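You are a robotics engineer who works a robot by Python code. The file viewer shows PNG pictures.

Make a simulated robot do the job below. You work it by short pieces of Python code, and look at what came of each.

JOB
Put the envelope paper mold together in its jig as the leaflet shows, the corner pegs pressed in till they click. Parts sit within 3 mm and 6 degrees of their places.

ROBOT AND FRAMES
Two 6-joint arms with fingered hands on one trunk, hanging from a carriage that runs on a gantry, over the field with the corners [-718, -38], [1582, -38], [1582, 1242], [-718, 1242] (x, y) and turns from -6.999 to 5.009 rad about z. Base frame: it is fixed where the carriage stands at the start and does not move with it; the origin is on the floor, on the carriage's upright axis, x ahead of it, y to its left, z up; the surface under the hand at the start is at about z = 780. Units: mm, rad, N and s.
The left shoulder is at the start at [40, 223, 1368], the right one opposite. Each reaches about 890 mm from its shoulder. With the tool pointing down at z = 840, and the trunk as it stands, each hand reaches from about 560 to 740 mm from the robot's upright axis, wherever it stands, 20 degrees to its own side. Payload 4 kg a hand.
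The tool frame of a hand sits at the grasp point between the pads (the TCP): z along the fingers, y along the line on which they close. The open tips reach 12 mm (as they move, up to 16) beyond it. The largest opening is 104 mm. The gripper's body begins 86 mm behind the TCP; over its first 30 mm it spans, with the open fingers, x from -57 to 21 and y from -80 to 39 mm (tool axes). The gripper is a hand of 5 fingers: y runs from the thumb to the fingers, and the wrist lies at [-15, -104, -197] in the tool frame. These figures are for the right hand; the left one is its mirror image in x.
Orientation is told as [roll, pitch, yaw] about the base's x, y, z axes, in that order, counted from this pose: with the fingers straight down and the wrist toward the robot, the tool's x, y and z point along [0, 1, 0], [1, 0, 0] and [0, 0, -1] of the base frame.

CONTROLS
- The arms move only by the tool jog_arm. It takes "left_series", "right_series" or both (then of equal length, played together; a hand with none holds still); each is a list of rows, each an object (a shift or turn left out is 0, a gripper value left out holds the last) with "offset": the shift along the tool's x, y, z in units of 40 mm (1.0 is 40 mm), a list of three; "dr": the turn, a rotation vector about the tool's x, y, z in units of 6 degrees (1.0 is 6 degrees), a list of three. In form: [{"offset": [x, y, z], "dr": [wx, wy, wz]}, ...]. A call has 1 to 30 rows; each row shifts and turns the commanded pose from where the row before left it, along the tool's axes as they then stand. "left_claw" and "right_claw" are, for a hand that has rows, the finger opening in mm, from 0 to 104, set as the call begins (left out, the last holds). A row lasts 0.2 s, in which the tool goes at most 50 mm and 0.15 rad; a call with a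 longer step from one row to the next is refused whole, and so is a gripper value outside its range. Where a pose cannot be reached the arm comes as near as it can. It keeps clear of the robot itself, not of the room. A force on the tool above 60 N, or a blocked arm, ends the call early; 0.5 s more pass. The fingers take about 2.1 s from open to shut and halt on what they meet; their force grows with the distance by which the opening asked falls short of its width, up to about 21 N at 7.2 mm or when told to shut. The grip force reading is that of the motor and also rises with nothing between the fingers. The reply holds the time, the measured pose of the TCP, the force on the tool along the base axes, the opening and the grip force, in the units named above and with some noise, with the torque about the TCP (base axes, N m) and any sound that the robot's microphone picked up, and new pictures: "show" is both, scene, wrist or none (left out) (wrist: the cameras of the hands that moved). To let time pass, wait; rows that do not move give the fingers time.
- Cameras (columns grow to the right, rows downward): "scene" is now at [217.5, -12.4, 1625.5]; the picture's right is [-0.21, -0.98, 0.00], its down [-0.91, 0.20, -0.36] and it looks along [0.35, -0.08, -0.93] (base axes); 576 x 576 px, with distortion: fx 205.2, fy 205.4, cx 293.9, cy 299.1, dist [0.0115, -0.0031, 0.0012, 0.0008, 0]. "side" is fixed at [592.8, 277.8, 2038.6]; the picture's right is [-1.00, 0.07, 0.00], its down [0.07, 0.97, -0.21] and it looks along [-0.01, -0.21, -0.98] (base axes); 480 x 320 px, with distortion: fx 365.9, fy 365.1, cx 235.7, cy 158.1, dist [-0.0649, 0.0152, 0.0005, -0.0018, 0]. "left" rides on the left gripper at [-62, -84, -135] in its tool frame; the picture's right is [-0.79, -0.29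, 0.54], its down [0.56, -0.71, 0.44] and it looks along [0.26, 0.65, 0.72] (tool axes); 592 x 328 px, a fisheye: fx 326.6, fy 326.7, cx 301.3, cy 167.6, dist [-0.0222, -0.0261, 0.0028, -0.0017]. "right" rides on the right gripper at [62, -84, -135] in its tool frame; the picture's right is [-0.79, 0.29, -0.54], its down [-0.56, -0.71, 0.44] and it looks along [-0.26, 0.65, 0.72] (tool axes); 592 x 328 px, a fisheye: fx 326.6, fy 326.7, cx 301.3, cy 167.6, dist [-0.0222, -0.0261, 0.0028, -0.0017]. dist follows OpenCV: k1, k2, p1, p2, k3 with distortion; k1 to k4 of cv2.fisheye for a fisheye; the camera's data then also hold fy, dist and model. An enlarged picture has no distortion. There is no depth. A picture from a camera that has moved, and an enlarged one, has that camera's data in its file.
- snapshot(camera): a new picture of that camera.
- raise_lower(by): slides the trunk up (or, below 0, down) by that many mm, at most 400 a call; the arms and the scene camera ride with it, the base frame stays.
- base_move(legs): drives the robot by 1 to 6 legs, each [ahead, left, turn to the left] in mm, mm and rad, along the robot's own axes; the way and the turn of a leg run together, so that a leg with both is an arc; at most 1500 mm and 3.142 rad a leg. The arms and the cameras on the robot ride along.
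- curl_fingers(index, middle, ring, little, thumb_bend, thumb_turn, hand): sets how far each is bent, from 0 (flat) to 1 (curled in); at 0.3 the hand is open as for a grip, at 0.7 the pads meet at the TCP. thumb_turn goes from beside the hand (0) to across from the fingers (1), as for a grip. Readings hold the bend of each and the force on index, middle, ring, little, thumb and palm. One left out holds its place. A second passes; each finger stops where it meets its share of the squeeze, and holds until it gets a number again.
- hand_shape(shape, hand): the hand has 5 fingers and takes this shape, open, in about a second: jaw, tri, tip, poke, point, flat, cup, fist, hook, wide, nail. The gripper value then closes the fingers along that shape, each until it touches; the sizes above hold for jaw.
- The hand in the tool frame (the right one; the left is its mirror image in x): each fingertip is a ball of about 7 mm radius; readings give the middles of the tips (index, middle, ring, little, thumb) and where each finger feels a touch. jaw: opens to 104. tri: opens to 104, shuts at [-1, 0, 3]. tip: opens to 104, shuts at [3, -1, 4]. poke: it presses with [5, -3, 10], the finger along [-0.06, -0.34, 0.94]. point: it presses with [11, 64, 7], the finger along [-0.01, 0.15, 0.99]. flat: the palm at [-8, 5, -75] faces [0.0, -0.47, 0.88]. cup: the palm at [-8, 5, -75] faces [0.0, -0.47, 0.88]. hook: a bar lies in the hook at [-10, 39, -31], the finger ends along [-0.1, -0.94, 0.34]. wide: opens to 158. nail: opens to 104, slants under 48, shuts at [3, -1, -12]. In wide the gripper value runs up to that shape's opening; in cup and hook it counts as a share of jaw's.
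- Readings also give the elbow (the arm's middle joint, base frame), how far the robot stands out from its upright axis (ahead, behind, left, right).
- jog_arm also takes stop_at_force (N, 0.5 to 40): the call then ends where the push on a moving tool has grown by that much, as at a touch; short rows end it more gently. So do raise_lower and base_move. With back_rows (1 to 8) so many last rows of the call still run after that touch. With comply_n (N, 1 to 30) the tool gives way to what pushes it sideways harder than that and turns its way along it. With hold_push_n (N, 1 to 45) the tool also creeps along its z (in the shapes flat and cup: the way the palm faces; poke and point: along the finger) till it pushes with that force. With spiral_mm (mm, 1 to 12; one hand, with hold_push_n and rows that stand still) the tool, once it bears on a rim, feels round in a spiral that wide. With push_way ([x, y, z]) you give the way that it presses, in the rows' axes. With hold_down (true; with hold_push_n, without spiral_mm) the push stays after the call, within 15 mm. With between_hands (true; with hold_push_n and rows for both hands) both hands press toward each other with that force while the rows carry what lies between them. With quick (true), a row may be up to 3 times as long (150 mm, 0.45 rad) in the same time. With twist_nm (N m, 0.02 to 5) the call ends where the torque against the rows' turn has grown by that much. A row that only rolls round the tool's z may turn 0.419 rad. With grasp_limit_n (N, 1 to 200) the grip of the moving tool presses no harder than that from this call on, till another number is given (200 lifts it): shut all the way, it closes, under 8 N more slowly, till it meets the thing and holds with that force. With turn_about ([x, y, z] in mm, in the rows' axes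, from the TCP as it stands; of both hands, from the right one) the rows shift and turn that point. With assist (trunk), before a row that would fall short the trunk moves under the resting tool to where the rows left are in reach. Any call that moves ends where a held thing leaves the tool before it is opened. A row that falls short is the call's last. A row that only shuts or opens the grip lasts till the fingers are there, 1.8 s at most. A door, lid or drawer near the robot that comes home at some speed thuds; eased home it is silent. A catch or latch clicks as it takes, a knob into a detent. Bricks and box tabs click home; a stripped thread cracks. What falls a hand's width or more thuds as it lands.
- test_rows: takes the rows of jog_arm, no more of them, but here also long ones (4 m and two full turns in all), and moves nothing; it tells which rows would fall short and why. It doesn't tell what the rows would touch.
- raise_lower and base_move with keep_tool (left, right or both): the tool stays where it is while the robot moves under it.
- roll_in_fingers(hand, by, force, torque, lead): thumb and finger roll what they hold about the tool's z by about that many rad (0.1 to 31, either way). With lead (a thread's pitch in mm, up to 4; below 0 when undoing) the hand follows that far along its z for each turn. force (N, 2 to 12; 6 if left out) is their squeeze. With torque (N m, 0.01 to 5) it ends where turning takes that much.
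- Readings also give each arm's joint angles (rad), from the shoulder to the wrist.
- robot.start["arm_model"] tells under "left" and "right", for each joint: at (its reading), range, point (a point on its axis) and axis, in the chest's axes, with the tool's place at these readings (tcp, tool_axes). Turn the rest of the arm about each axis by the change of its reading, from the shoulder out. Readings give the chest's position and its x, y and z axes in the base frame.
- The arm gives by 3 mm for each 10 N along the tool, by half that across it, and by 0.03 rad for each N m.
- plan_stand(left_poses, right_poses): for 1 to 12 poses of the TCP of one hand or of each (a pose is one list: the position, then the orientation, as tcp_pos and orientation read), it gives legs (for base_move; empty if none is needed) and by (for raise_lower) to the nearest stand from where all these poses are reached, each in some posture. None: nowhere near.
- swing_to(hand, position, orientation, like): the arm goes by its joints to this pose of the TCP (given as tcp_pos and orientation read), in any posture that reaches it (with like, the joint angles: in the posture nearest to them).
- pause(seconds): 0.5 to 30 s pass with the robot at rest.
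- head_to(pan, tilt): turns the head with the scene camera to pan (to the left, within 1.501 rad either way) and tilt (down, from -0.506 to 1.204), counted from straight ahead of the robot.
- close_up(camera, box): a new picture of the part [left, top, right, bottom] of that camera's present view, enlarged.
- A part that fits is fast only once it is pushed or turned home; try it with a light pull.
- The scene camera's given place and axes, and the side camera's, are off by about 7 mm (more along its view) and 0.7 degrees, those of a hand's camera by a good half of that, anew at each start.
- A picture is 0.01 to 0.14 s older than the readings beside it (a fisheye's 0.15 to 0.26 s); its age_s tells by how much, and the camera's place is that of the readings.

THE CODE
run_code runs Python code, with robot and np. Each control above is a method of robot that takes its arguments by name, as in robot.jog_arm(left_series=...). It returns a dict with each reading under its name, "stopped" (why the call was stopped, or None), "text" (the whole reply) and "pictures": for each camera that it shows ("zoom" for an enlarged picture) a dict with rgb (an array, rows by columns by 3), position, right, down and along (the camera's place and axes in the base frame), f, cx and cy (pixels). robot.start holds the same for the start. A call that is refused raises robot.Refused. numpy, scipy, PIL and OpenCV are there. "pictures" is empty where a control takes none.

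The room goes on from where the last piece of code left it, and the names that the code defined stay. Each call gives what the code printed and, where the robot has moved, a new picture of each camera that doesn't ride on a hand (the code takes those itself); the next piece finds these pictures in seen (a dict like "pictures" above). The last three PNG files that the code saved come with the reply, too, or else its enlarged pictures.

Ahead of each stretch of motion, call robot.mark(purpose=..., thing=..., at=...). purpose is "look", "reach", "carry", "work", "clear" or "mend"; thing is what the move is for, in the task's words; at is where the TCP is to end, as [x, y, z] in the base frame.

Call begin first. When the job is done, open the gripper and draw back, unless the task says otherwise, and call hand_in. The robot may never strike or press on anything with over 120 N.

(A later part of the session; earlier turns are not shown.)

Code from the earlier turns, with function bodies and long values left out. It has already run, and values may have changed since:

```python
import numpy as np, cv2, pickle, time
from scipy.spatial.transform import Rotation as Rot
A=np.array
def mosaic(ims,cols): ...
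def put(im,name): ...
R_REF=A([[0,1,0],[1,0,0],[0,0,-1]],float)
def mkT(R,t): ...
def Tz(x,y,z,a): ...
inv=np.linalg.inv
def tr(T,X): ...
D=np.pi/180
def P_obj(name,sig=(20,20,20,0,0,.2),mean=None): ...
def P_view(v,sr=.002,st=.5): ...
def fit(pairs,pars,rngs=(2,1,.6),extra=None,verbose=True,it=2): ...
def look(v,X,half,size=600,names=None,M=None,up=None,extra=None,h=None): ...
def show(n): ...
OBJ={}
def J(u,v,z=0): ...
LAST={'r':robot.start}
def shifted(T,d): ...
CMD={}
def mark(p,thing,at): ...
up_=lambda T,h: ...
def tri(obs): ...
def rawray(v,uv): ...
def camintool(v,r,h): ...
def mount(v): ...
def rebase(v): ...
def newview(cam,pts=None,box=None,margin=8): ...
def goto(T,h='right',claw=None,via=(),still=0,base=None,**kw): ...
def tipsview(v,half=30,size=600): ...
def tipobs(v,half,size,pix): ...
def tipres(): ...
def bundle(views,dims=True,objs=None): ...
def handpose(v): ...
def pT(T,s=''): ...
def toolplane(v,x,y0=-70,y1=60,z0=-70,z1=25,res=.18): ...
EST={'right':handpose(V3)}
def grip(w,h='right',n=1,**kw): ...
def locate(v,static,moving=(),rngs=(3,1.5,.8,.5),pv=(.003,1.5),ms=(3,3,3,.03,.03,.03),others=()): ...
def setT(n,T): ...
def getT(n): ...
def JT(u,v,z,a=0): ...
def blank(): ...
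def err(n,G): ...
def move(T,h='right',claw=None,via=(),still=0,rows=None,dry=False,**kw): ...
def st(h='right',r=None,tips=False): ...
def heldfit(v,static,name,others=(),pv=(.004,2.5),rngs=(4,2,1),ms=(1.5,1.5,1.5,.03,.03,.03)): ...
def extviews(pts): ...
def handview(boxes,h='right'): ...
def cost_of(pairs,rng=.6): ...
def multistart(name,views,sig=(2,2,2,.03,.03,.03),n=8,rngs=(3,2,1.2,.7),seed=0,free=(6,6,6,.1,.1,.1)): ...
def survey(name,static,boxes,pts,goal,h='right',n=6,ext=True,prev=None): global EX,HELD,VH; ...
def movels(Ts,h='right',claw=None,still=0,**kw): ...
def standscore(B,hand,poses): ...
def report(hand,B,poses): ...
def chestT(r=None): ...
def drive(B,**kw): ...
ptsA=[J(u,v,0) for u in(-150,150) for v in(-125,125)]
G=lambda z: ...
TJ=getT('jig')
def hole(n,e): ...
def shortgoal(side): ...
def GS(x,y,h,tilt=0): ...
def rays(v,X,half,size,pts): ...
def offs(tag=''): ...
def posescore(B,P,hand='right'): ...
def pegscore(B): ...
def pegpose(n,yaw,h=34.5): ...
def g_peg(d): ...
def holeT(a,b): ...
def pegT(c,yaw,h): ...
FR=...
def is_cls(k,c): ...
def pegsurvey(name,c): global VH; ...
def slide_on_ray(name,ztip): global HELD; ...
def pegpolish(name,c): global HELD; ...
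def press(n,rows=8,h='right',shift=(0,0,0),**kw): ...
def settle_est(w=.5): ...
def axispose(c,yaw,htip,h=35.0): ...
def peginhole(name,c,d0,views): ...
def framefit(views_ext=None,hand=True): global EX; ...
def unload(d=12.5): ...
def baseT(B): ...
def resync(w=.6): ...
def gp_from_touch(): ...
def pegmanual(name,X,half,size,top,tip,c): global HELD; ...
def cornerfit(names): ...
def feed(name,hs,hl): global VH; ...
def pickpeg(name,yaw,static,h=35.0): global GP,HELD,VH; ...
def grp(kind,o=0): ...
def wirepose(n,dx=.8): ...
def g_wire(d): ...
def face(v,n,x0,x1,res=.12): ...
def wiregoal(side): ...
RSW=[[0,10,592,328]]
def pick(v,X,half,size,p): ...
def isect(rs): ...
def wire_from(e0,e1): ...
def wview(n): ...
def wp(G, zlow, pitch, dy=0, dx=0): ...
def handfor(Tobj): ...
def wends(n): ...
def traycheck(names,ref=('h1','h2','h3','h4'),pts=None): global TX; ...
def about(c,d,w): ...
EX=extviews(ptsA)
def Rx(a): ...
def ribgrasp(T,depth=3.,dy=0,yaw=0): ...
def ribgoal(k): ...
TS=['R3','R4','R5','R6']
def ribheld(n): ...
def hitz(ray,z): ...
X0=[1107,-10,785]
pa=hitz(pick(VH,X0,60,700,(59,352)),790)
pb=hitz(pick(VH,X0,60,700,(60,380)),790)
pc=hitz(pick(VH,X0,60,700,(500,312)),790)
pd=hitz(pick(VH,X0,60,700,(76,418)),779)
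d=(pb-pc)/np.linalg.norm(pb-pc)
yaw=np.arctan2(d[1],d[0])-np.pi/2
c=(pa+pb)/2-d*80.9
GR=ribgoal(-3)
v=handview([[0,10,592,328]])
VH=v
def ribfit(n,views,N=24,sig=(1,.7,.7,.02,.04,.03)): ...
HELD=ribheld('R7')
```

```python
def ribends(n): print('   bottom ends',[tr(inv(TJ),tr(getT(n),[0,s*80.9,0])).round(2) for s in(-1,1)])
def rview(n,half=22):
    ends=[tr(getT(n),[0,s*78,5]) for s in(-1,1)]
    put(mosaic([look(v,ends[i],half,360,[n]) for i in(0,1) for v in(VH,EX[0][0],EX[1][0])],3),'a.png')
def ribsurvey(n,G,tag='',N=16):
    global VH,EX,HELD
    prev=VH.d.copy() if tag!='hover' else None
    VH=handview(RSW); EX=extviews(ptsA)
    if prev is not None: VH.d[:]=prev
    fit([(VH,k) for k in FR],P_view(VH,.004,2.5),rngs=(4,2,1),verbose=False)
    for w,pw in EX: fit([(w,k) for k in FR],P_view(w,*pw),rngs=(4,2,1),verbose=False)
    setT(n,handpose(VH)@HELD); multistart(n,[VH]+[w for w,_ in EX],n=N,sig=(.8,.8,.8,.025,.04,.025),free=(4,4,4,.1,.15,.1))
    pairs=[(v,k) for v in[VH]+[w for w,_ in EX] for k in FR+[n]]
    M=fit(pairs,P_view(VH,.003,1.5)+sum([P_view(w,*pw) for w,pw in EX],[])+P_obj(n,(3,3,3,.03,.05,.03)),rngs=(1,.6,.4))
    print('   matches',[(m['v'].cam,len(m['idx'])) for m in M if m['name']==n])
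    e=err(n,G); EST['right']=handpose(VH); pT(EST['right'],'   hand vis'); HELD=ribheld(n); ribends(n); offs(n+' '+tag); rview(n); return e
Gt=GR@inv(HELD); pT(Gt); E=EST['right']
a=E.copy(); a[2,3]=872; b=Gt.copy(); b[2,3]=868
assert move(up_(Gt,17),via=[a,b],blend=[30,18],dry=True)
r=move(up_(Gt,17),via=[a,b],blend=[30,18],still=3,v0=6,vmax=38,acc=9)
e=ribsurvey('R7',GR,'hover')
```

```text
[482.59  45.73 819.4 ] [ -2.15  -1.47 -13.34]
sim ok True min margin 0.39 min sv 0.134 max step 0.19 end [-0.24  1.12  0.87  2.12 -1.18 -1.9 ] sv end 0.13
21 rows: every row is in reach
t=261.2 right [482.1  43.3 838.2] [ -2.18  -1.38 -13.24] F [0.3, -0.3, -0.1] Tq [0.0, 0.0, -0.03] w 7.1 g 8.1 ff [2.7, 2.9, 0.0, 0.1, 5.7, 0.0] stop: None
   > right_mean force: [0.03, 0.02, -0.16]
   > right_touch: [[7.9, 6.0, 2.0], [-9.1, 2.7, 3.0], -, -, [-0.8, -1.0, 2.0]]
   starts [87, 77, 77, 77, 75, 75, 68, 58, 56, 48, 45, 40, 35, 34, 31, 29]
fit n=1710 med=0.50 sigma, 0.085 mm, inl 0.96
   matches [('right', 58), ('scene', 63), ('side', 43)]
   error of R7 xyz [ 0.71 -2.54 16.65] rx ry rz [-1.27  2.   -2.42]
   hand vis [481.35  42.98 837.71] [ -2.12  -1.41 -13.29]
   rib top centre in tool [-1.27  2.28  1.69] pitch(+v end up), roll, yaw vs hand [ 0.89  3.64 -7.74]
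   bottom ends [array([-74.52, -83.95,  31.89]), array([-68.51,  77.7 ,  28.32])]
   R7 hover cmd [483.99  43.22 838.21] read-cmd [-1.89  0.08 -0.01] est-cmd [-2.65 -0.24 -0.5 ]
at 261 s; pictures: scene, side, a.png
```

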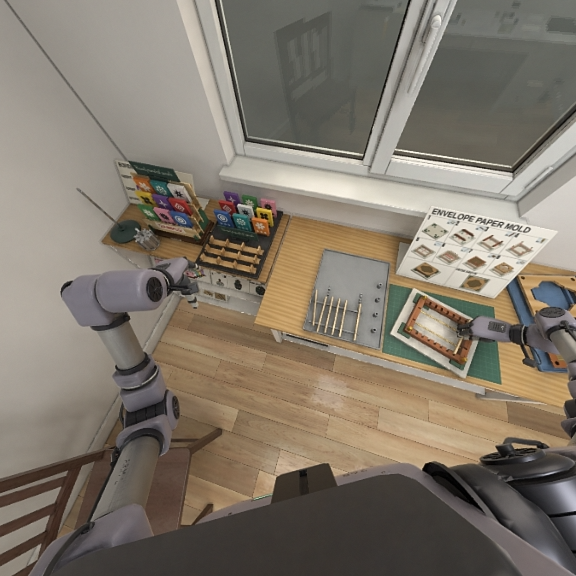

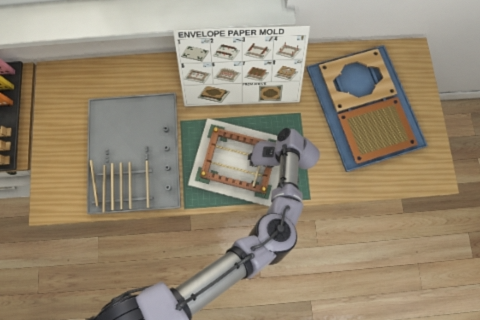

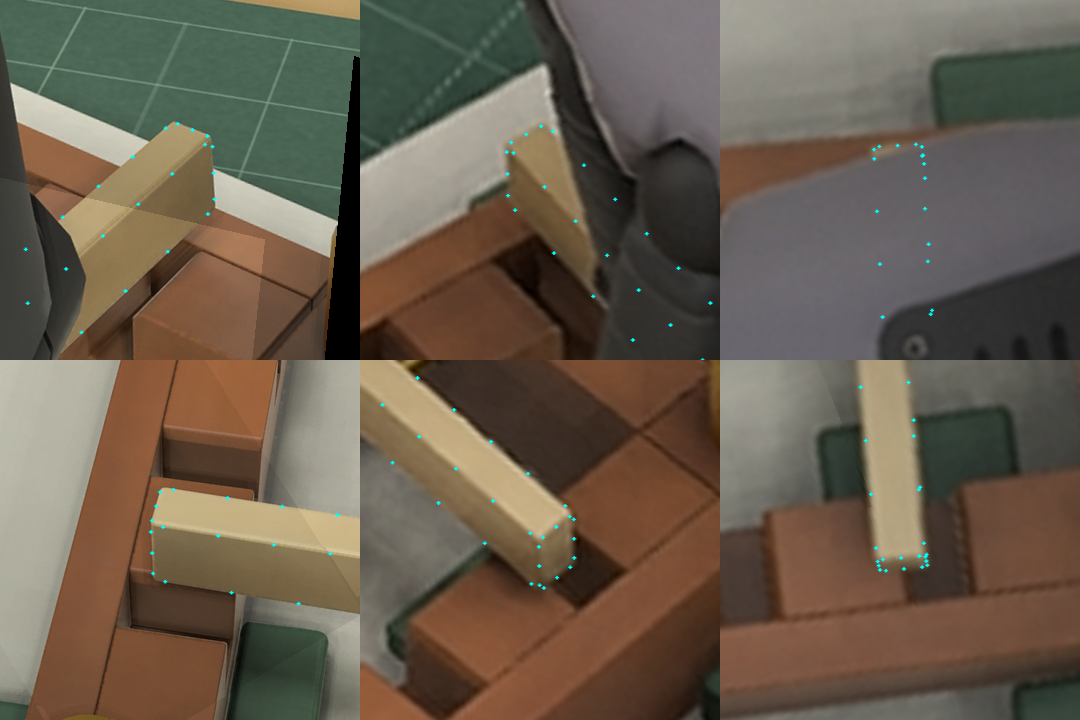

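```python
def rp(G,zlow,pitch,dx=0,dy=0):
    # rib pose: bottom of the lower end at TJ height zlow; pitch + = +v end up
    T=G@mkT(Rx(pitch*D),[dx,dy,0]); T[2,3]=TJ[2,3]+zlow+80.9*abs(np.sin(pitch*D)); return T
a=rp(GR,28,-1.6)@inv(HELD); b=rp(GR,22,-2.2)@inv(HELD); pT(a); pT(b)
r=move(b,via=[a],blend=1.2,vmax=4,v0=3,v1=2,acc=3,wmax=.02,still=3)
e=ribsurvey('R7',GR,'dip')
```

```text
[481.01  45.75 837.78] [ -2.72  -3.35 -10.81]
 [481.05  45.88 832.61] [ -3.32  -3.26 -10.78]
t=262.9 right [481.   46.7 834.5] [ -3.38  -3.55 -11.06] F [0.4, -0.8, -0.7] Tq [0.05, -0.01, -0.01] w 7.1 g 8.6 ff [2.7, 3.0, 0.0, 0.0, 5.6, 0.1] stop: None
   > right_mean force: [0.4, 0.25, 0.01]
   > right_touch: [[6.9, 6.2, 2.5], [-9.4, 3.8, 2.2], -, -, [0.1, -1.0, 1.8]]
   starts [135, 135, 135, 135, 135, 135, 135, 135, 135, 135, 135, 135, 135, 135, 97, 72]
fit n=1732 med=0.46 sigma, 0.085 mm, inl 0.96
   matches [('right', 55), ('scene', 63), ('side', 52)]
   error of R7 xyz [ 0.5   0.78 13.29] rx ry rz [-1.87  0.2  -0.09]
   hand vis [482.01  46.23 833.95] [ -3.25  -3.51 -11.02]
   rib top centre in tool [-1.17  2.06  1.38] pitch(+v end up), roll, yaw vs hand [ 1.15  4.05 -7.58]
   bottom ends [array([-71.48, -80.66,  29.39]), array([-72.01,  81.05,  24.1 ])]
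   R7 dip cmd [483.7   46.12 833.11] read-cmd [-2.7   0.58  1.39] est-cmd [-1.7   0.11  0.85]
at 263 s; pictures: scene, side, a.png
```

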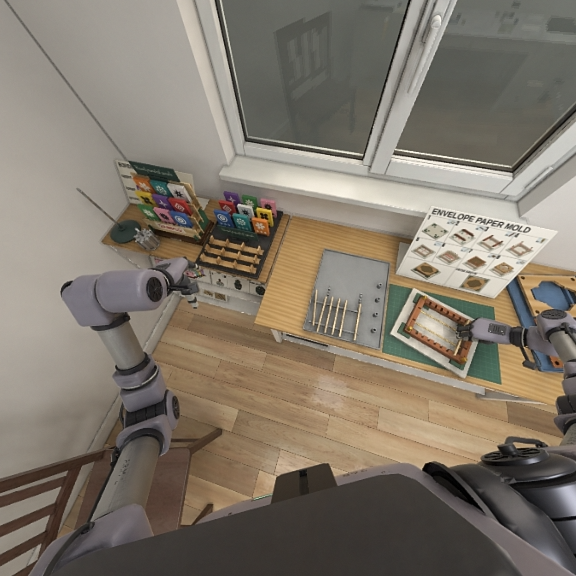

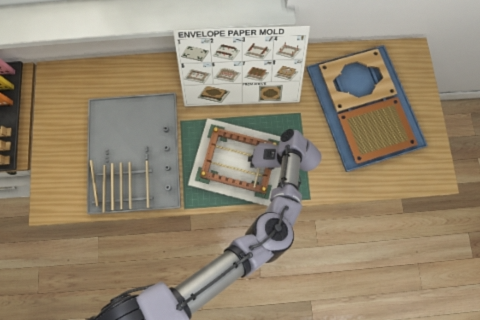

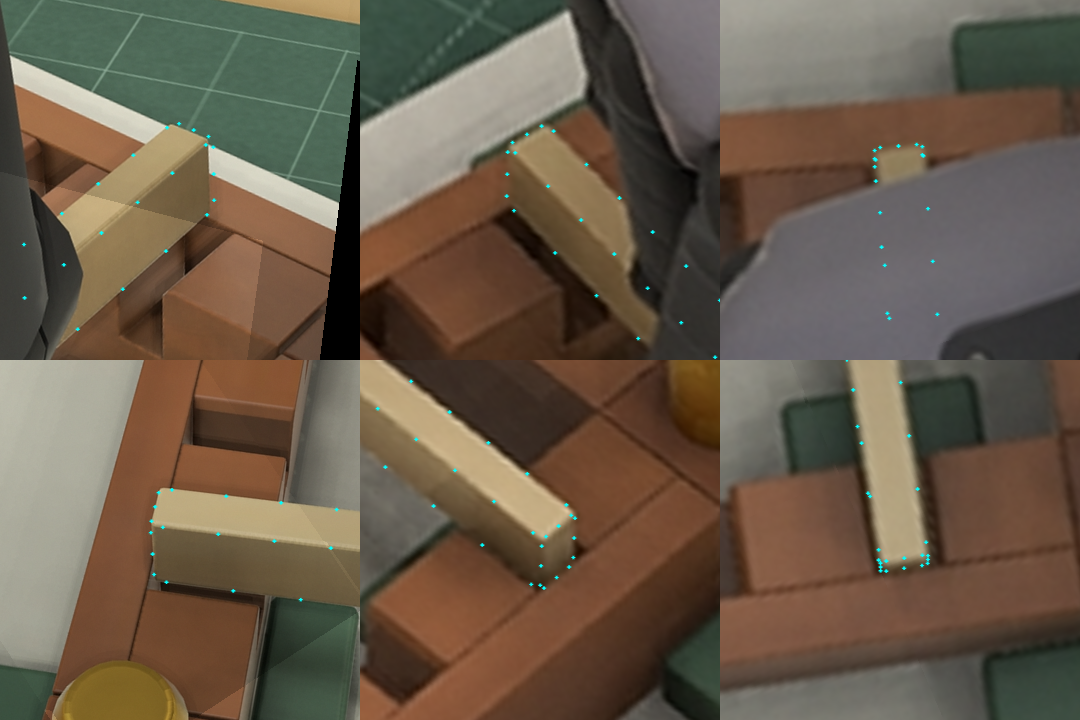

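```python
a=rp(GR,20.5,-1.2,.15,.2)@inv(HELD); b=rp(GR,16,0,.15,.2)@inv(HELD); pT(a); pT(b)
r=move(b,via=[a],blend=1.5,vmax=4,v0=3,v1=2,acc=3,wmax=.02,still=3)
e=ribsurvey('R7',GR,'down')
```

```text
[481.4   45.67 829.41] [ -2.61  -3.8  -10.97]
 [481.32  45.43 823.24] [ -1.42  -3.96 -11.05]
t=264.4 right [481.   46.6 824.1] [ -1.49  -3.61 -10.71] F [-0.8, 0.1, 0.6] Tq [-0.02, 0.01, 0.03] w 7.1 g 7.6 ff [2.7, 3.2, 0.1, 0.0, 5.7, 0.0] stop: None
   > right_mean force: [0.27, -0.09, -0.16]
   > right_touch: [[6.9, 5.7, 3.2], [-8.7, 3.9, 3.0], -, -, [0.7, -0.3, 2.2]]
   starts [111, 111, 111, 111, 111, 111, 111, 111, 111, 111, 111, 111, 69, 67, 61, 44]
fit n=1663 med=0.52 sigma, 0.093 mm, inl 0.93
   matches [('right', 50), ('scene', 49), ('side', 38)]
   error of R7 xyz [-0.48  0.37  2.05] rx ry rz [-1.02 -0.44 -0.17]
   hand vis [480.35  46.22 823.02] [ -1.52  -3.68 -10.64]
   rib top centre in tool [-1.31  2.48  1.68] pitch(+v end up), roll, yaw vs hand [ 0.2   3.42 -8.14]
   bottom ends [array([-72.59, -81.1 ,  16.95]), array([-72.86,  80.67,  14.06])]
   R7 down cmd [483.01  45.32 822.39] read-cmd [-2.01  1.28  1.71] est-cmd [-2.66  0.9   0.62]
at 264 s; pictures: scene, side, a.png
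```

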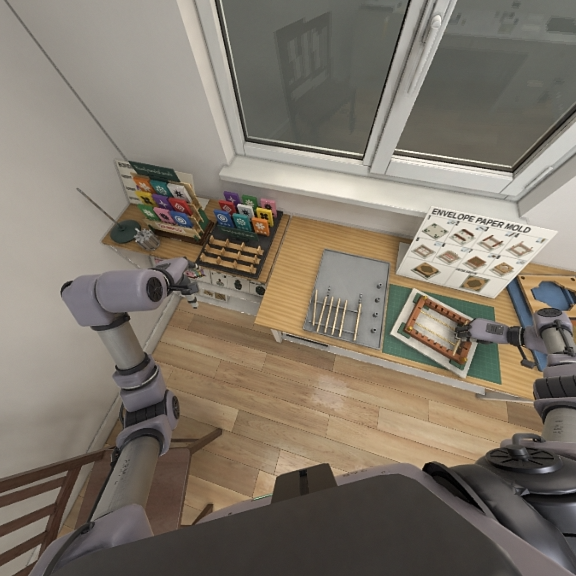

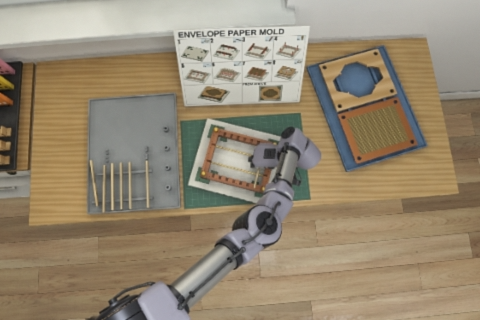

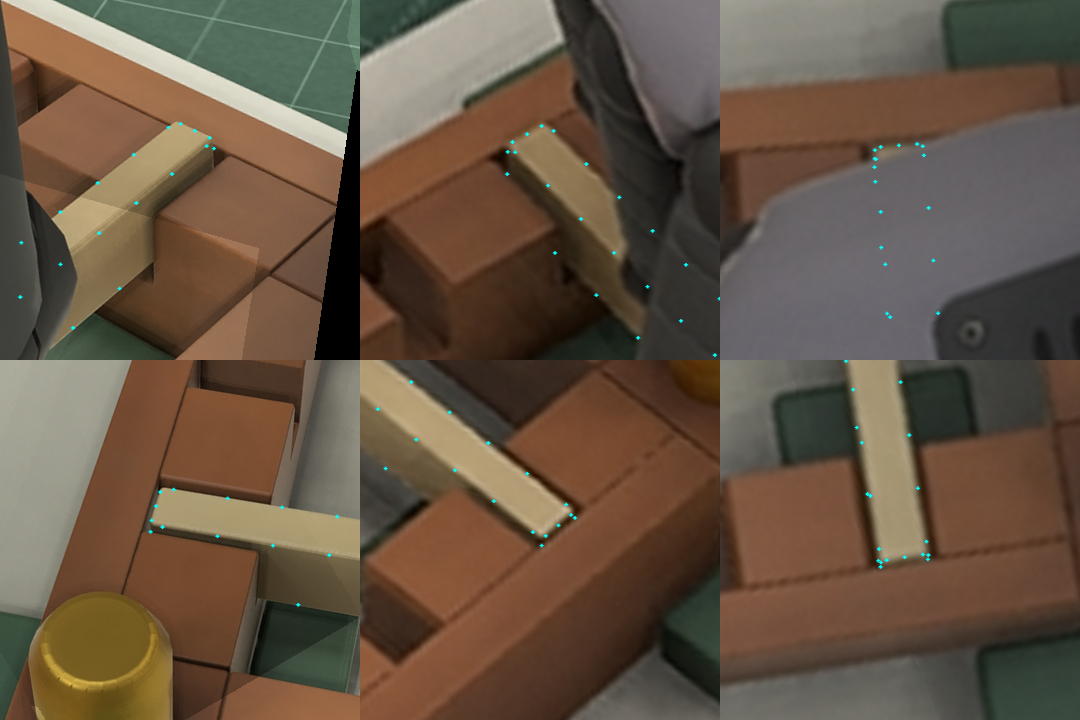

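```python
def release(name,shift,claw=11.5):
    E=EST['right']; u=TJ[:3,0]
    Ts=[shifted(E,u*shift*.7),shifted(up_(E,.5),u*shift),shifted(up_(E,1.5),u*shift)]
    mark('clear',name,up_(Ts[-1],40)); r=movels(Ts,claw=claw,still=0); print('   tips',r['right_fingertips']); return r
release('first rib',3.5)
v=handview([[0,10,592,328]]); put(mosaic([look(v,tr(GR,[0,40,8]),55,600),look(v,tr(GR,[0,-70,8]),30,600)],2),'a.png')
```

```text
t=265.5 right [483.5  44.9 824.3] [ -1.49  -3.61 -10.71] F [-0.7, -0.6, -0.7] Tq [0.01, 0.04, -0.01] w 10.0 g 0.0 ff [0.0, 0.0, 0.0, 0.0, 1.1, 0.0] stop: None
   > right_touch: [-, -, -, -, [-0.9, -2.5, 2.6]]
   tips [[6.7, 11.7, 4.0], [-9.9, 11.2, 2.8], [-26.9, -4.7, -65.8], [-43.3, -6.8, -71.5], [-0.6, -9.8, 1.9]]
at 265 s; pictures: scene, side, a.png
```

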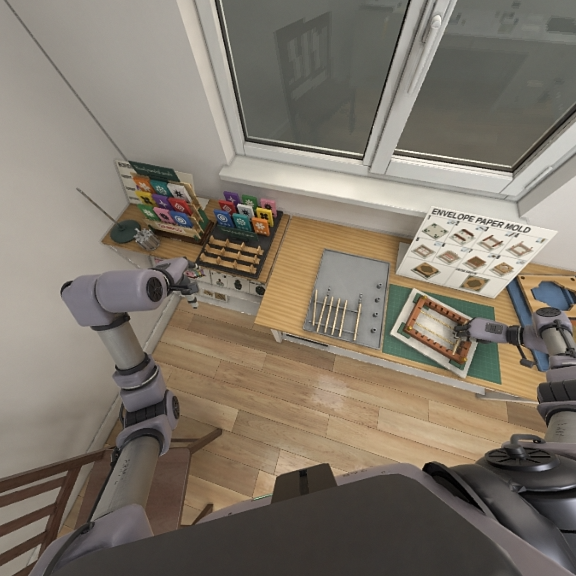

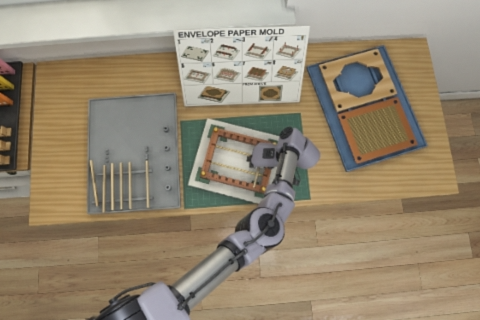

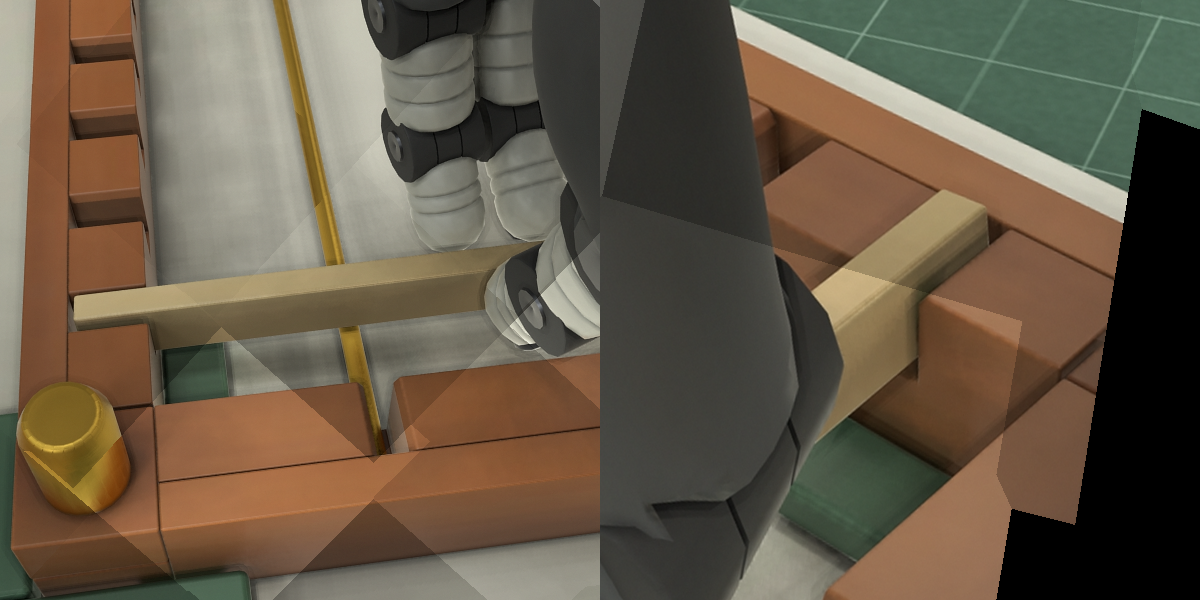

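```python
E=EST['right']; u=TJ[:3,0]
r=movels([shifted(E,-u*1.5),shifted(up_(E,1),-u*2.3),shifted(up_(E,5),-u*2.5),shifted(up_(E,12),-u*2.5)])
Gp=ribgrasp(getT('R6'),3.2); pT(Gp)
mark('reach','second rib',Gp)
E=EST['right']; a=E.copy(); a[2,3]=868; b=Gp.copy(); b[2,3]=862
OFF={'tray':A([0.,0,-1])}
EST['right'][:3,3]=CMD['right'][:3,3]+OFF['tray']; E=EST['right']; a=E.copy(); a[2,3]=868
assert move(up_(Gp,18),via=[a,b],blend=[16,25],dry=True)
r=move(up_(Gp,18),via=[a,b],blend=[16,25],claw=13.5,still=3)
def trayfix(names,tag,n=None):
    global VH
    prev=None if tag=='hover' else VH.d.copy()
    VH=handview([[0,10,592,328]])
    if prev is not None: VH.d[:]=prev
    M=locate(VH,names,rngs=(3,2,1,.6),pv=(.003,1.5)); EST['right']=handpose(VH); offs(tag); print('   tips',LAST['r']['right_fingertips'])
    if n: print('   rib top centre in tool',tr(inv(EST['right']),tr(getT(n),[0,0,11])).round(2)); put(look(VH,tr(getT(n),[0,25,8]),60,600,names),'a.png')
trayfix(['R3','R4','R5','R6'],'hover','R6')
def seated(names):
    X=extviews(ptsA)
    for w,pw in X: fit([(w,k) for k in FR],P_view(w,*pw),rngs=(3,2,1),verbose=False)
    for n,k in names:
        setT(n,ribgoal(k)); multistart(n,[w for w,_ in X],n=5,sig=(.3,.3,1,.01,.02,.003),free=(1,1,4,.05,.1,.01)); err(n,ribgoal(k)); ribends(n)
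    put(mosaic([look(w,J(0,0,20),135,700,[n for n,_ in names]) for w,_ in X],2),'b.png'); return X
X=seated([('R7',-3)])
```

```text
t=266.8 right [482.3  45.4 837.6] [ -1.49  -3.61 -10.71] F [0.2, 0.6, -0.3] Tq [0.01, -0.01, -0.01] w 9.6 g 0.0 ff [0.5, 0.0, 0.0, 0.2, 0.4, 0.1] stop: None
   > right_touch: [[7.5, 6.4, 3.1], -, -, -, [-1.4, -0.9, 2.7]]
 [1054.95   63.34  806.42] [ 0.  -3.   8.2]
sim ok True min margin 0.38 min sv 0.102 max step 0.21 end [ 0.23 -0.02  1.48  0.64 -1.46 -1.21] sv end 0.44
19 rows: every row is in reach
t=271.5 right [1054.1   66.   824.8] [-0.11 -3.32  7.91] F [0.2, -0.5, -0.5] Tq [0.0, -0.01, 0.01] w 15.0 g 0.1 ff [0.0, 0.0, 0.0, 0.0, 0.0, 0.0] stop: None
   > right_mean force: [0.2, 0.15, -0.35]
fit n=191 med=0.79 sigma, 0.056 mm, inl 0.95
   matches [('right', 'R3', 55), ('right', 'R4', 47), ('right', 'R5', 35), ('right', 'R6', 54)] d [-0.    -0.001 -0.001  0.801  1.185  0.869]
   hand vis [1054.23   64.58  824.01] [-0.12 -3.27  7.97]
   hand read [1054.1   66.   824.8] [-0.11 -3.32  7.91]
   hover cmd [1054.95   63.34  825.42] read-cmd [-0.85  2.66 -0.62] est-cmd [-0.72  1.24 -1.41]
   tips [[6.9, 13.6, 3.5], [-9.3, 13.8, 4.0], [-25.6, -7.3, -56.2], [-41.7, -10.4, -61.9], [-0.2, -16.1, 2.9]]
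   rib top centre in tool [-3.29 -0.89 17.5 ]
   starts [115, 115, 109, 108, 102]
   error of R7 xyz [ 0.65 -0.56  2.24] rx ry rz [1.06 1.36 0.4 ]
   bottom ends [array([-70.66, -82.02,  14.21]), array([-72.52,  79.74,  17.19])]
at 272 s; pictures: scene, side, a.png, b.png
```

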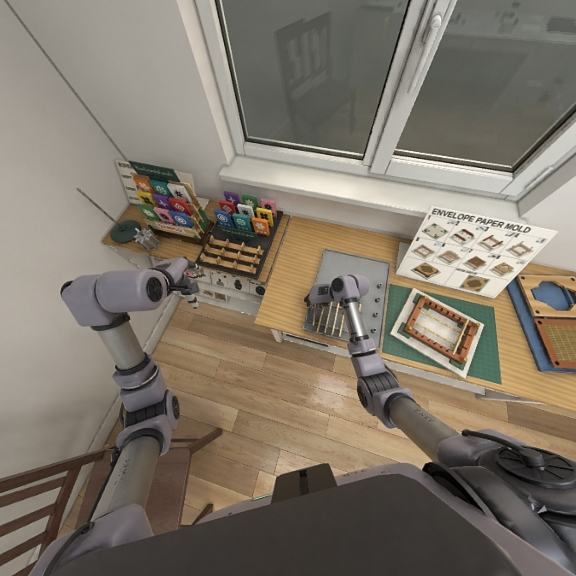

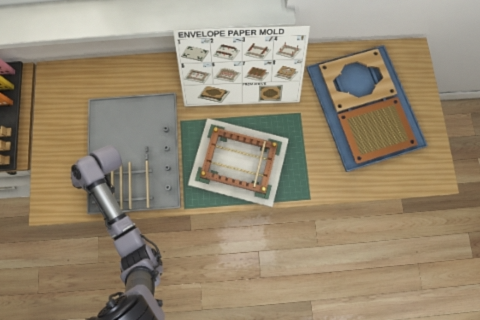

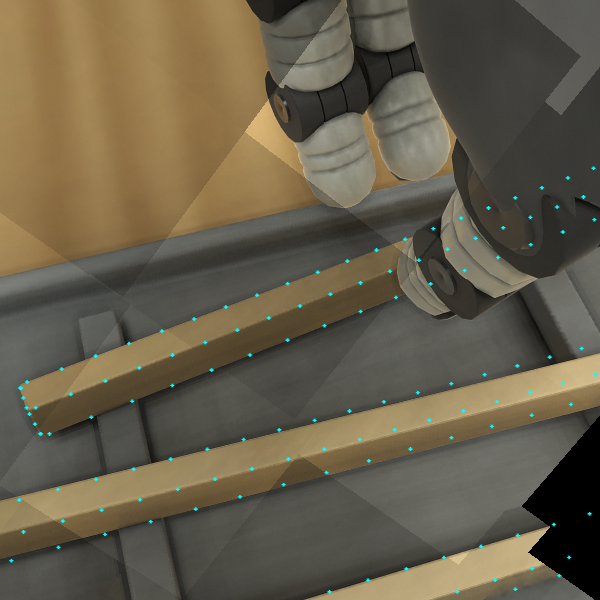

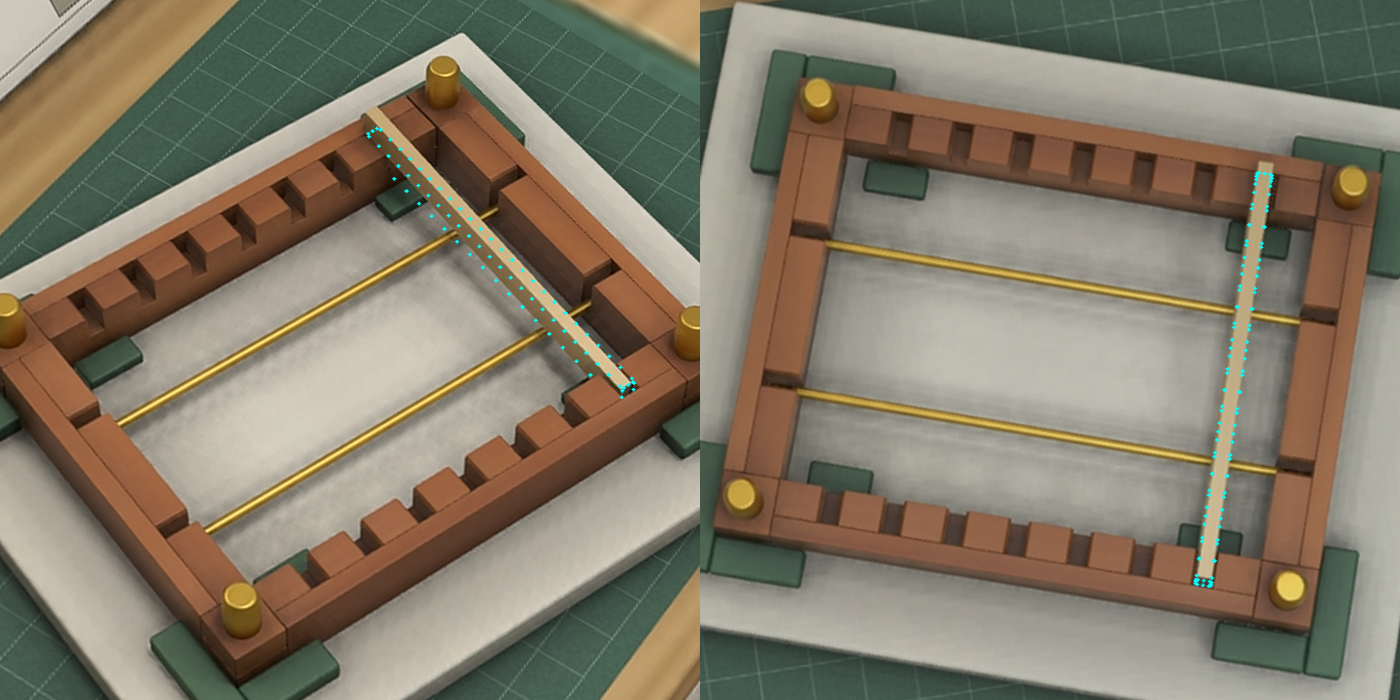

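```python
old=OBJ['R7'][1].copy()
setT('R7',ribgoal(-3)@mkT(Rx(-4.2*D),[0,-2.5,6])); multistart('R7',[w for w,_ in X],n=12,sig=(.3,1,1,.01,.02,.003),free=(1,3,4,.05,.1,.01)); err('R7',ribgoal(-3)); ribends('R7')
put(mosaic([look(w,tr(getT('R7'),[0,s*75,5]),25,400,['R7']) for s in(-1,1) for w,_ in X],2),'b.png')
Gp=ribgrasp(getT('R6'),3.4)
settle_est(.8)
r=move(Gp,via=[up_(Gp,11)],blend=3,vmax=6,v0=4,v1=2,acc=4,still=3)
trayfix(['R3','R4','R5','R6'],'down','R6')
```

```text
starts [133, 132, 132, 132, 132, 132, 132, 132, 132, 132, 132, 132]
   error of R7 xyz [ 1.3  -2.92  7.33] rx ry rz [-4.23 -1.65  0.55]
   bottom ends [array([-69.86, -84.18,  26.75]), array([-72.  ,  77.17,  14.82])]
t=273.2 right [1053.5   64.   807.9] [-0.11 -2.69  7.85] F [-0.5, -0.7, 0.3] Tq [-0.02, 0.04, 0.01] w 15.0 g 0.1 ff [0.1, 0.1, 0.0, 0.0, 0.0, 0.0] stop: None
   > right_mean force: [0.08, -0.09, -0.3]
fit n=194 med=0.91 sigma, 0.057 mm, inl 0.95
   matches [('right', 'R3', 53), ('right', 'R4', 46), ('right', 'R5', 37), ('right', 'R6', 58)] d [ 0.002 -0.001 -0.002  0.084  1.584  0.06 ]
   hand vis [1052.79   63.14  807.21] [-0.12 -2.71  7.99]
   hand read [1053.5   64.   807.9] [-0.11 -2.69  7.85]
   down cmd [1055.53   62.35  807.34] read-cmd [-2.03  1.65  0.56] est-cmd [-2.73  0.79 -0.14]
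   tips [[6.9, 13.6, 3.5], [-9.3, 13.8, 4.0], [-25.6, -7.3, -56.2], [-41.7, -10.4, -61.9], [-0.2, -16.1, 2.9]]
   rib top centre in tool [-2.1  1.7  0.8]
at 273 s; pictures: scene, side, b.png, a.png
```

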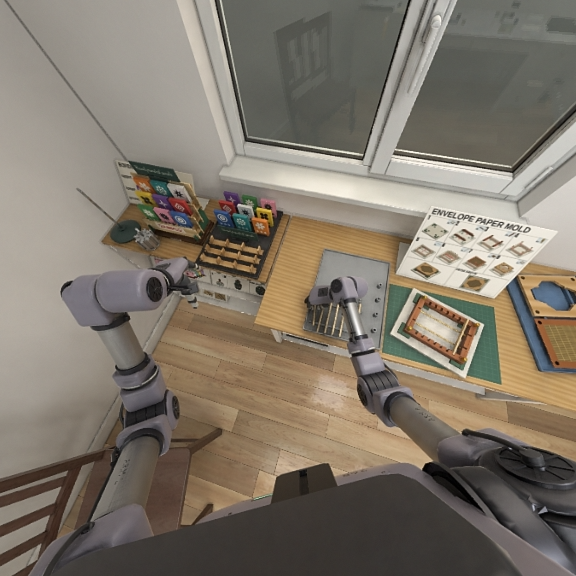

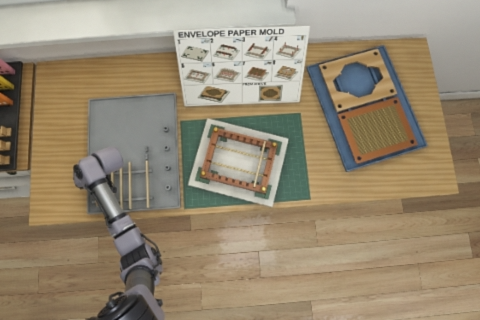

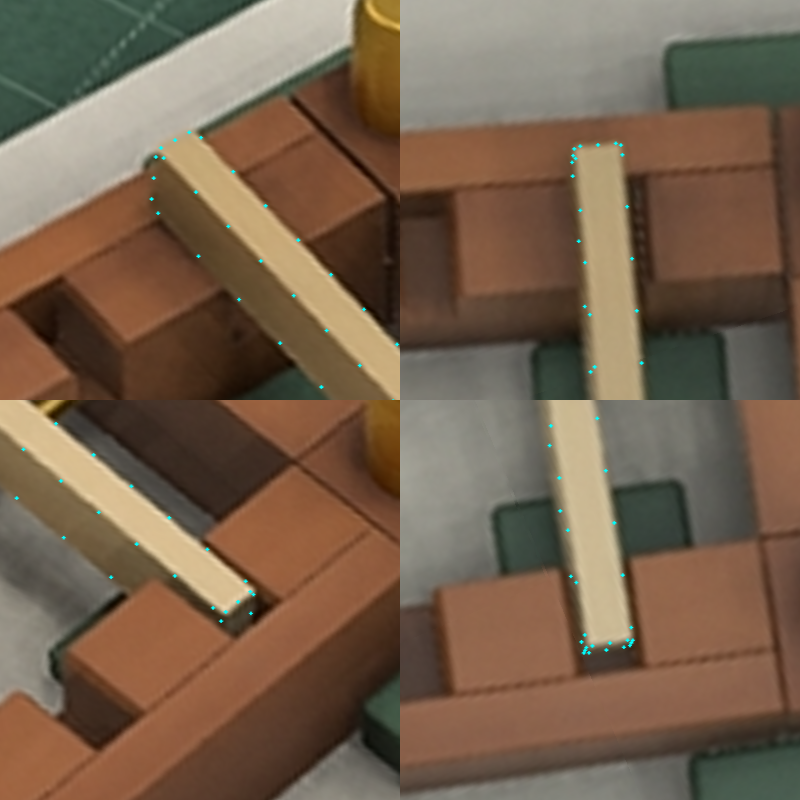

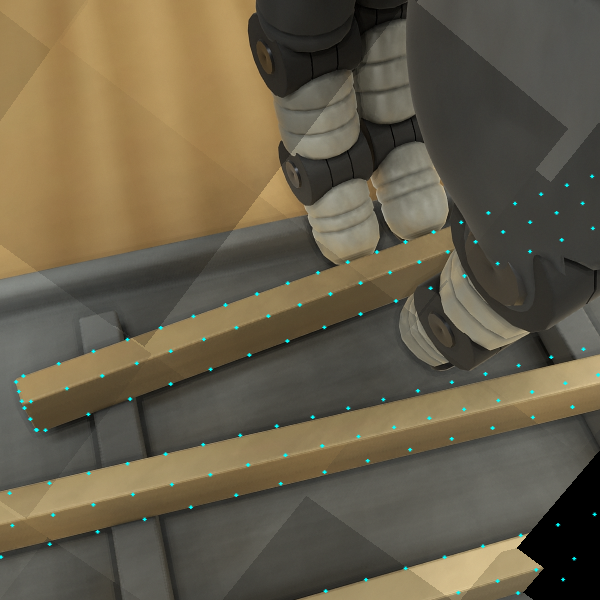

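```python
def ribgrip(n,names,want=(-2,-.8,-.2),lim=9):
    global HELD,VH
    E=EST['right']; d=tr(inv(E),tr(getT(n),[0,0,11]))-A(want); d[0]*=.5
    if np.abs(d).max()>.8: move(shifted(E,E[:3,:3]@d),rows=2,quiet=True)
    grip(0,n=3,grasp_limit_n=lim)
    v=handview([[0,10,592,328]]); v.d[:]=VH.d; VH=v
    if names: locate(VH,names,rngs=(3,2,1,.6),pv=(.003,1.5))
    EST['right']=handpose(VH)
    p=OBJ[n][1]; p[5]-=2.5*D
    multistart(n,[VH],n=30,sig=(1,.5,.2,.005,.04,.04),free=(4,3,.7,.02,.15,.15)); show(n); HELD=ribheld(n)
    put(mosaic([look(VH,tr(getT(n),[0,35,6]),60,600,[n]),look(VH,tr(getT(n),[0,-70,6]),30,600,[n])],2),'a.png')
ribgrip('R6',['R3','R4','R5'])
```

```text
t=275.4 right [1055.7   65.1  805.2] [-0.11 -2.69  7.85] F [0.9, 0.0, 0.8] Tq [0.03, -0.02, 0.01] w 0.2 g 8.8 ff [4.6, 4.2, 0.1, 0.0, 8.5, 0.1] stop: None
   > right_mean force: [0.02, -0.04, 0.42]
   > right_touch: [[6.3, 2.7, 3.6], [-10.2, 2.3, 4.0], -, -, [-0.3, -2.8, 3.6]]
   tips [[5.9, 8.0, 4.5], [-9.5, 6.8, 3.9], [-26.4, -7.2, -60.8], [-42.0, -10.4, -65.6], [0.3, -9.6, 2.8]] chest [964.4, 566.0, 1369.1]
fit n=137 med=1.40 sigma, 0.084 mm, inl 0.88
   matches [('right', 'R3', 53), ('right', 'R4', 45), ('right', 'R5', 39)] d [ 0.001  0.001 -0.003  0.015  0.941  0.291]
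   hand vis [1055.5    64.31  804.73] [-0.26 -2.69  7.99]
   hand read [1055.7   65.1  805.2] [-0.11 -2.69  7.85]
   starts [48, 48, 48, 48, 48, 48, 48, 48, 48, 48, 48, 47, 47, 46, 34, 14, 14, 12, 12, 12, 12, 12, 12, 11, 11, 11, 11, 11, 9, 5]
R6    [1055.94   61.55  796.39] [ 0.56 -0.28  5.54]
   rib top centre in tool [-2.91  0.12 -2.64] pitch(+v end up), roll, yaw vs hand [ 0.76  2.41 -2.46]
at 275 s; pictures: scene, side, a.png
```

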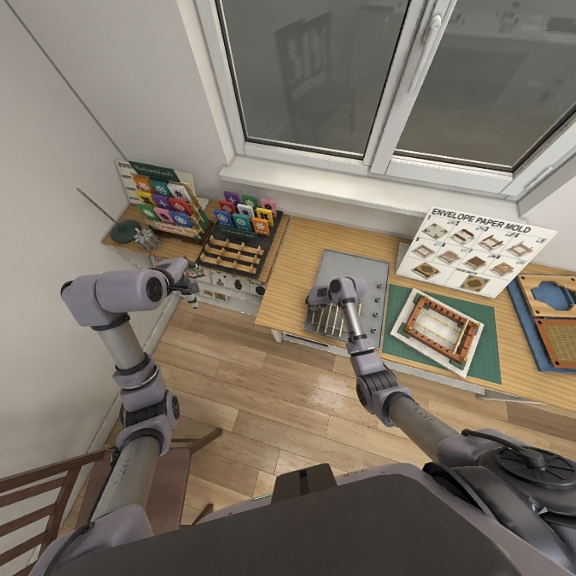

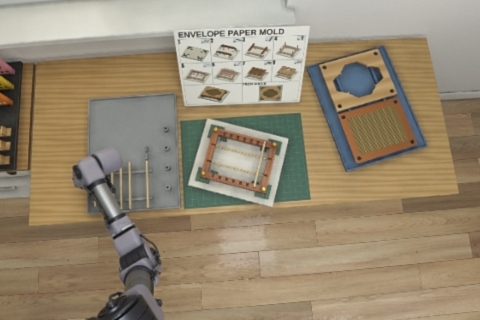

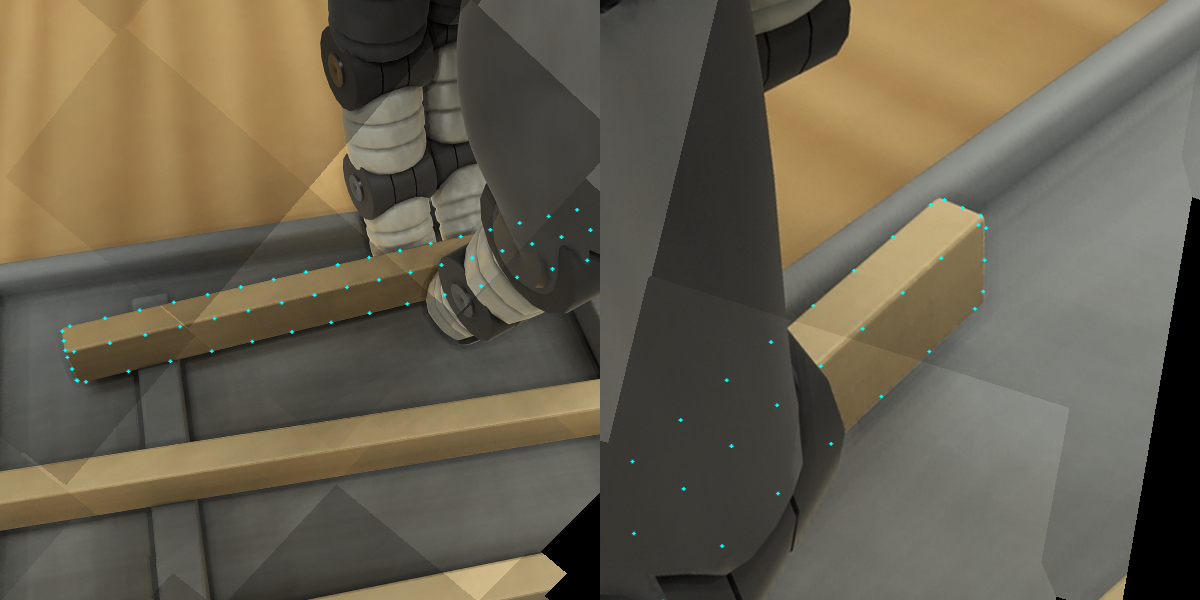

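```python
def ribcarry(n,k,label,hov=18):
    global GR,HELD
    GR=ribgoal(k); Gt=GR@inv(HELD); pT(Gt); E=EST['right']; mark('carry',label,Gt)
    a=E.copy(); a[2,3]=868; b=Gt.copy(); b[2,3]=866
    assert move(up_(Gt,hov),via=[a,b],blend=[28,16],dry=True)
    r=move(up_(Gt,hov),via=[a,b],blend=[28,16],still=3,v0=5,vmax=38,acc=9)
    return ribsurvey(n,GR,'hover')
HELD=HELD@Tz(0,0,-.7,0)
e=ribcarry('R6',3,'second rib')
```

```text
[620.01  -0.23 817.57] [ -0.81  -2.39 -16.22]
sim ok True min margin 0.38 min sv 0.212 max step 0.14 end [-0.2   1.02  1.28  1.82 -0.99 -1.42] sv end 0.22
17 rows: every row is in reach
t=280.1 right [620.1  -1.  837.2] [ -0.4   -2.58 -16.1 ] F [-0.4, 0.5, -0.4] Tq [0.01, -0.01, -0.03] w 0.2 g 9.0 ff [4.4, 3.9, 0.1, 0.1, 8.3, 0.0] stop: None
   > right_mean force: [-0.2, 0.0, 0.06]
   > right_touch: [[6.5, 3.5, 4.1], [-9.7, 2.6, 4.5], -, -, [-0.3, -2.8, 3.0]]
   starts [118, 115, 115, 115, 115, 115, 115, 115, 115, 115, 115, 115, 115, 62, 48, 40]
fit n=1266 med=0.62 sigma, 0.114 mm, inl 0.89
   matches [('right', 59), ('scene', 49), ('side', 40)]
   error of R6 xyz [ 0.32 -0.9  19.18] rx ry rz [-1.82 -0.06 -1.08]
   hand vis [619.89  -1.16 837.64] [ -0.34  -2.54 -16.04]
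   rib top centre in tool [-2.51  0.19 -1.06] pitch(+v end up), roll, yaw vs hand [-1.57  2.55 -3.68]
   bottom ends [array([ 70.93, -82.23,  35.27]), array([73.23, 79.47, 30.12])]
   R6 hover cmd [622.56  -1.89 837.3 ] read-cmd [-2.46  0.89 -0.1 ] est-cmd [-2.67  0.73  0.34]
at 280 s; pictures: scene, side, a.png
```

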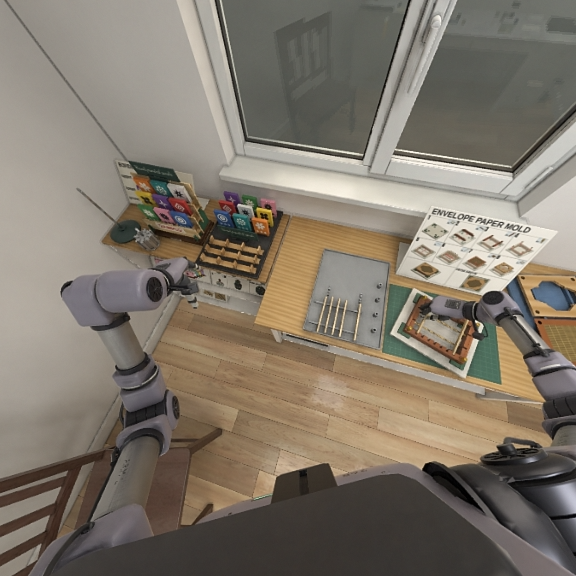

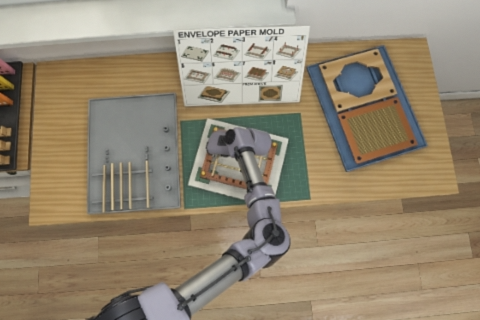

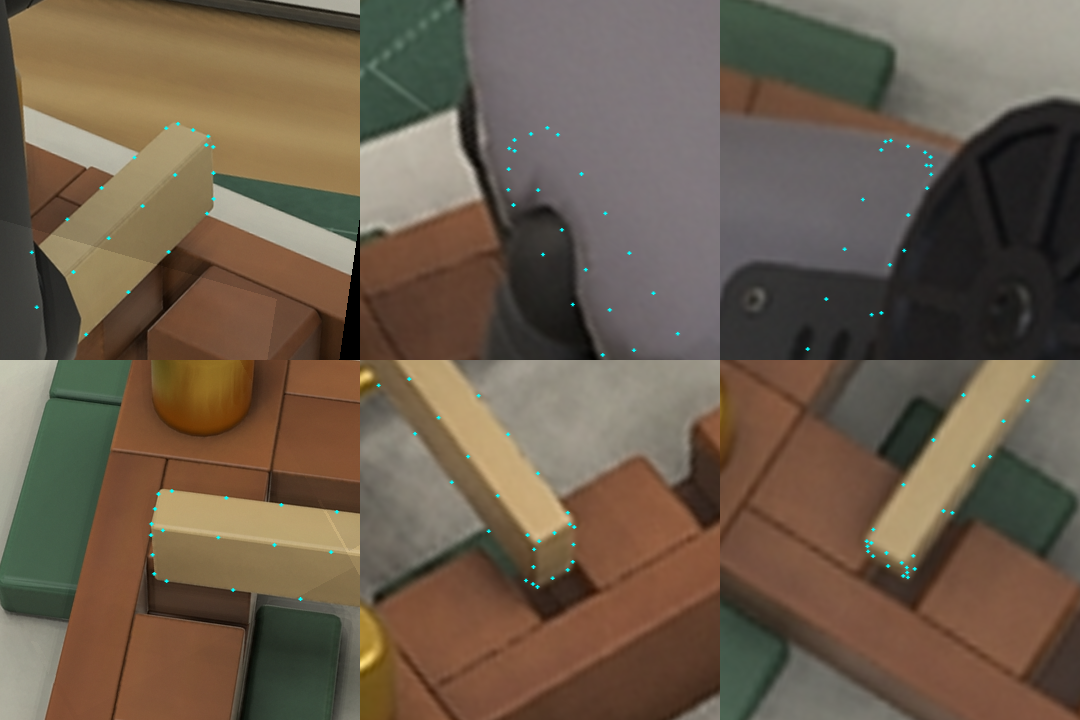

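```python
def ribdip(n):
    a=rp(GR,27.5,-1.8)@inv(HELD); b=rp(GR,22.3,-2.)@inv(HELD)
    r=move(b,via=[a],blend=1.2,vmax=4,v0=3,v1=2,acc=3,wmax=.02,still=3)
    return ribsurvey(n,GR,'dip')
e=ribdip('R6')
```

```text
t=281.4 right [620.3   0.1 830.6] [ -0.4   -2.46 -15.07] F [0.2, 0.2, 0.2] Tq [0.0, 0.01, -0.02] w 0.2 g 9.3 ff [4.9, 3.8, 0.0, 0.1, 8.4, 0.1] stop: None
   > right_mean force: [0.08, -0.07, -0.2]
   > right_touch: [[6.5, 2.8, 4.2], [-9.7, 2.0, 2.8], -, -, [-0.2, -2.8, 2.9]]
   starts [111, 111, 111, 111, 111, 110, 110, 110, 110, 110, 110, 110, 110, 110, 81, 73]
fit n=1266 med=0.63 sigma, 0.113 mm, inl 0.88
   matches [('right', 57), ('scene', 48), ('side', 41)]
   error of R6 xyz [ 0.36 -0.49 11.97] rx ry rz [-1.75 -0.55 -0.22]
   hand vis [620.08  -0.96 830.36] [ -0.36  -2.56 -15.07]
   rib top centre in tool [-2.38 -0.01 -1.15] pitch(+v end up), roll, yaw vs hand [-1.49  2.08 -3.79]
   bottom ends [array([ 72.19, -81.84,  27.96]), array([72.06, 79.89, 23.03])]
   R6 dip cmd [622.51  -0.9  829.72] read-cmd [-2.21  1.    0.88] est-cmd [-2.43 -0.05  0.64]
at 281 s; pictures: scene, side, a.png
```

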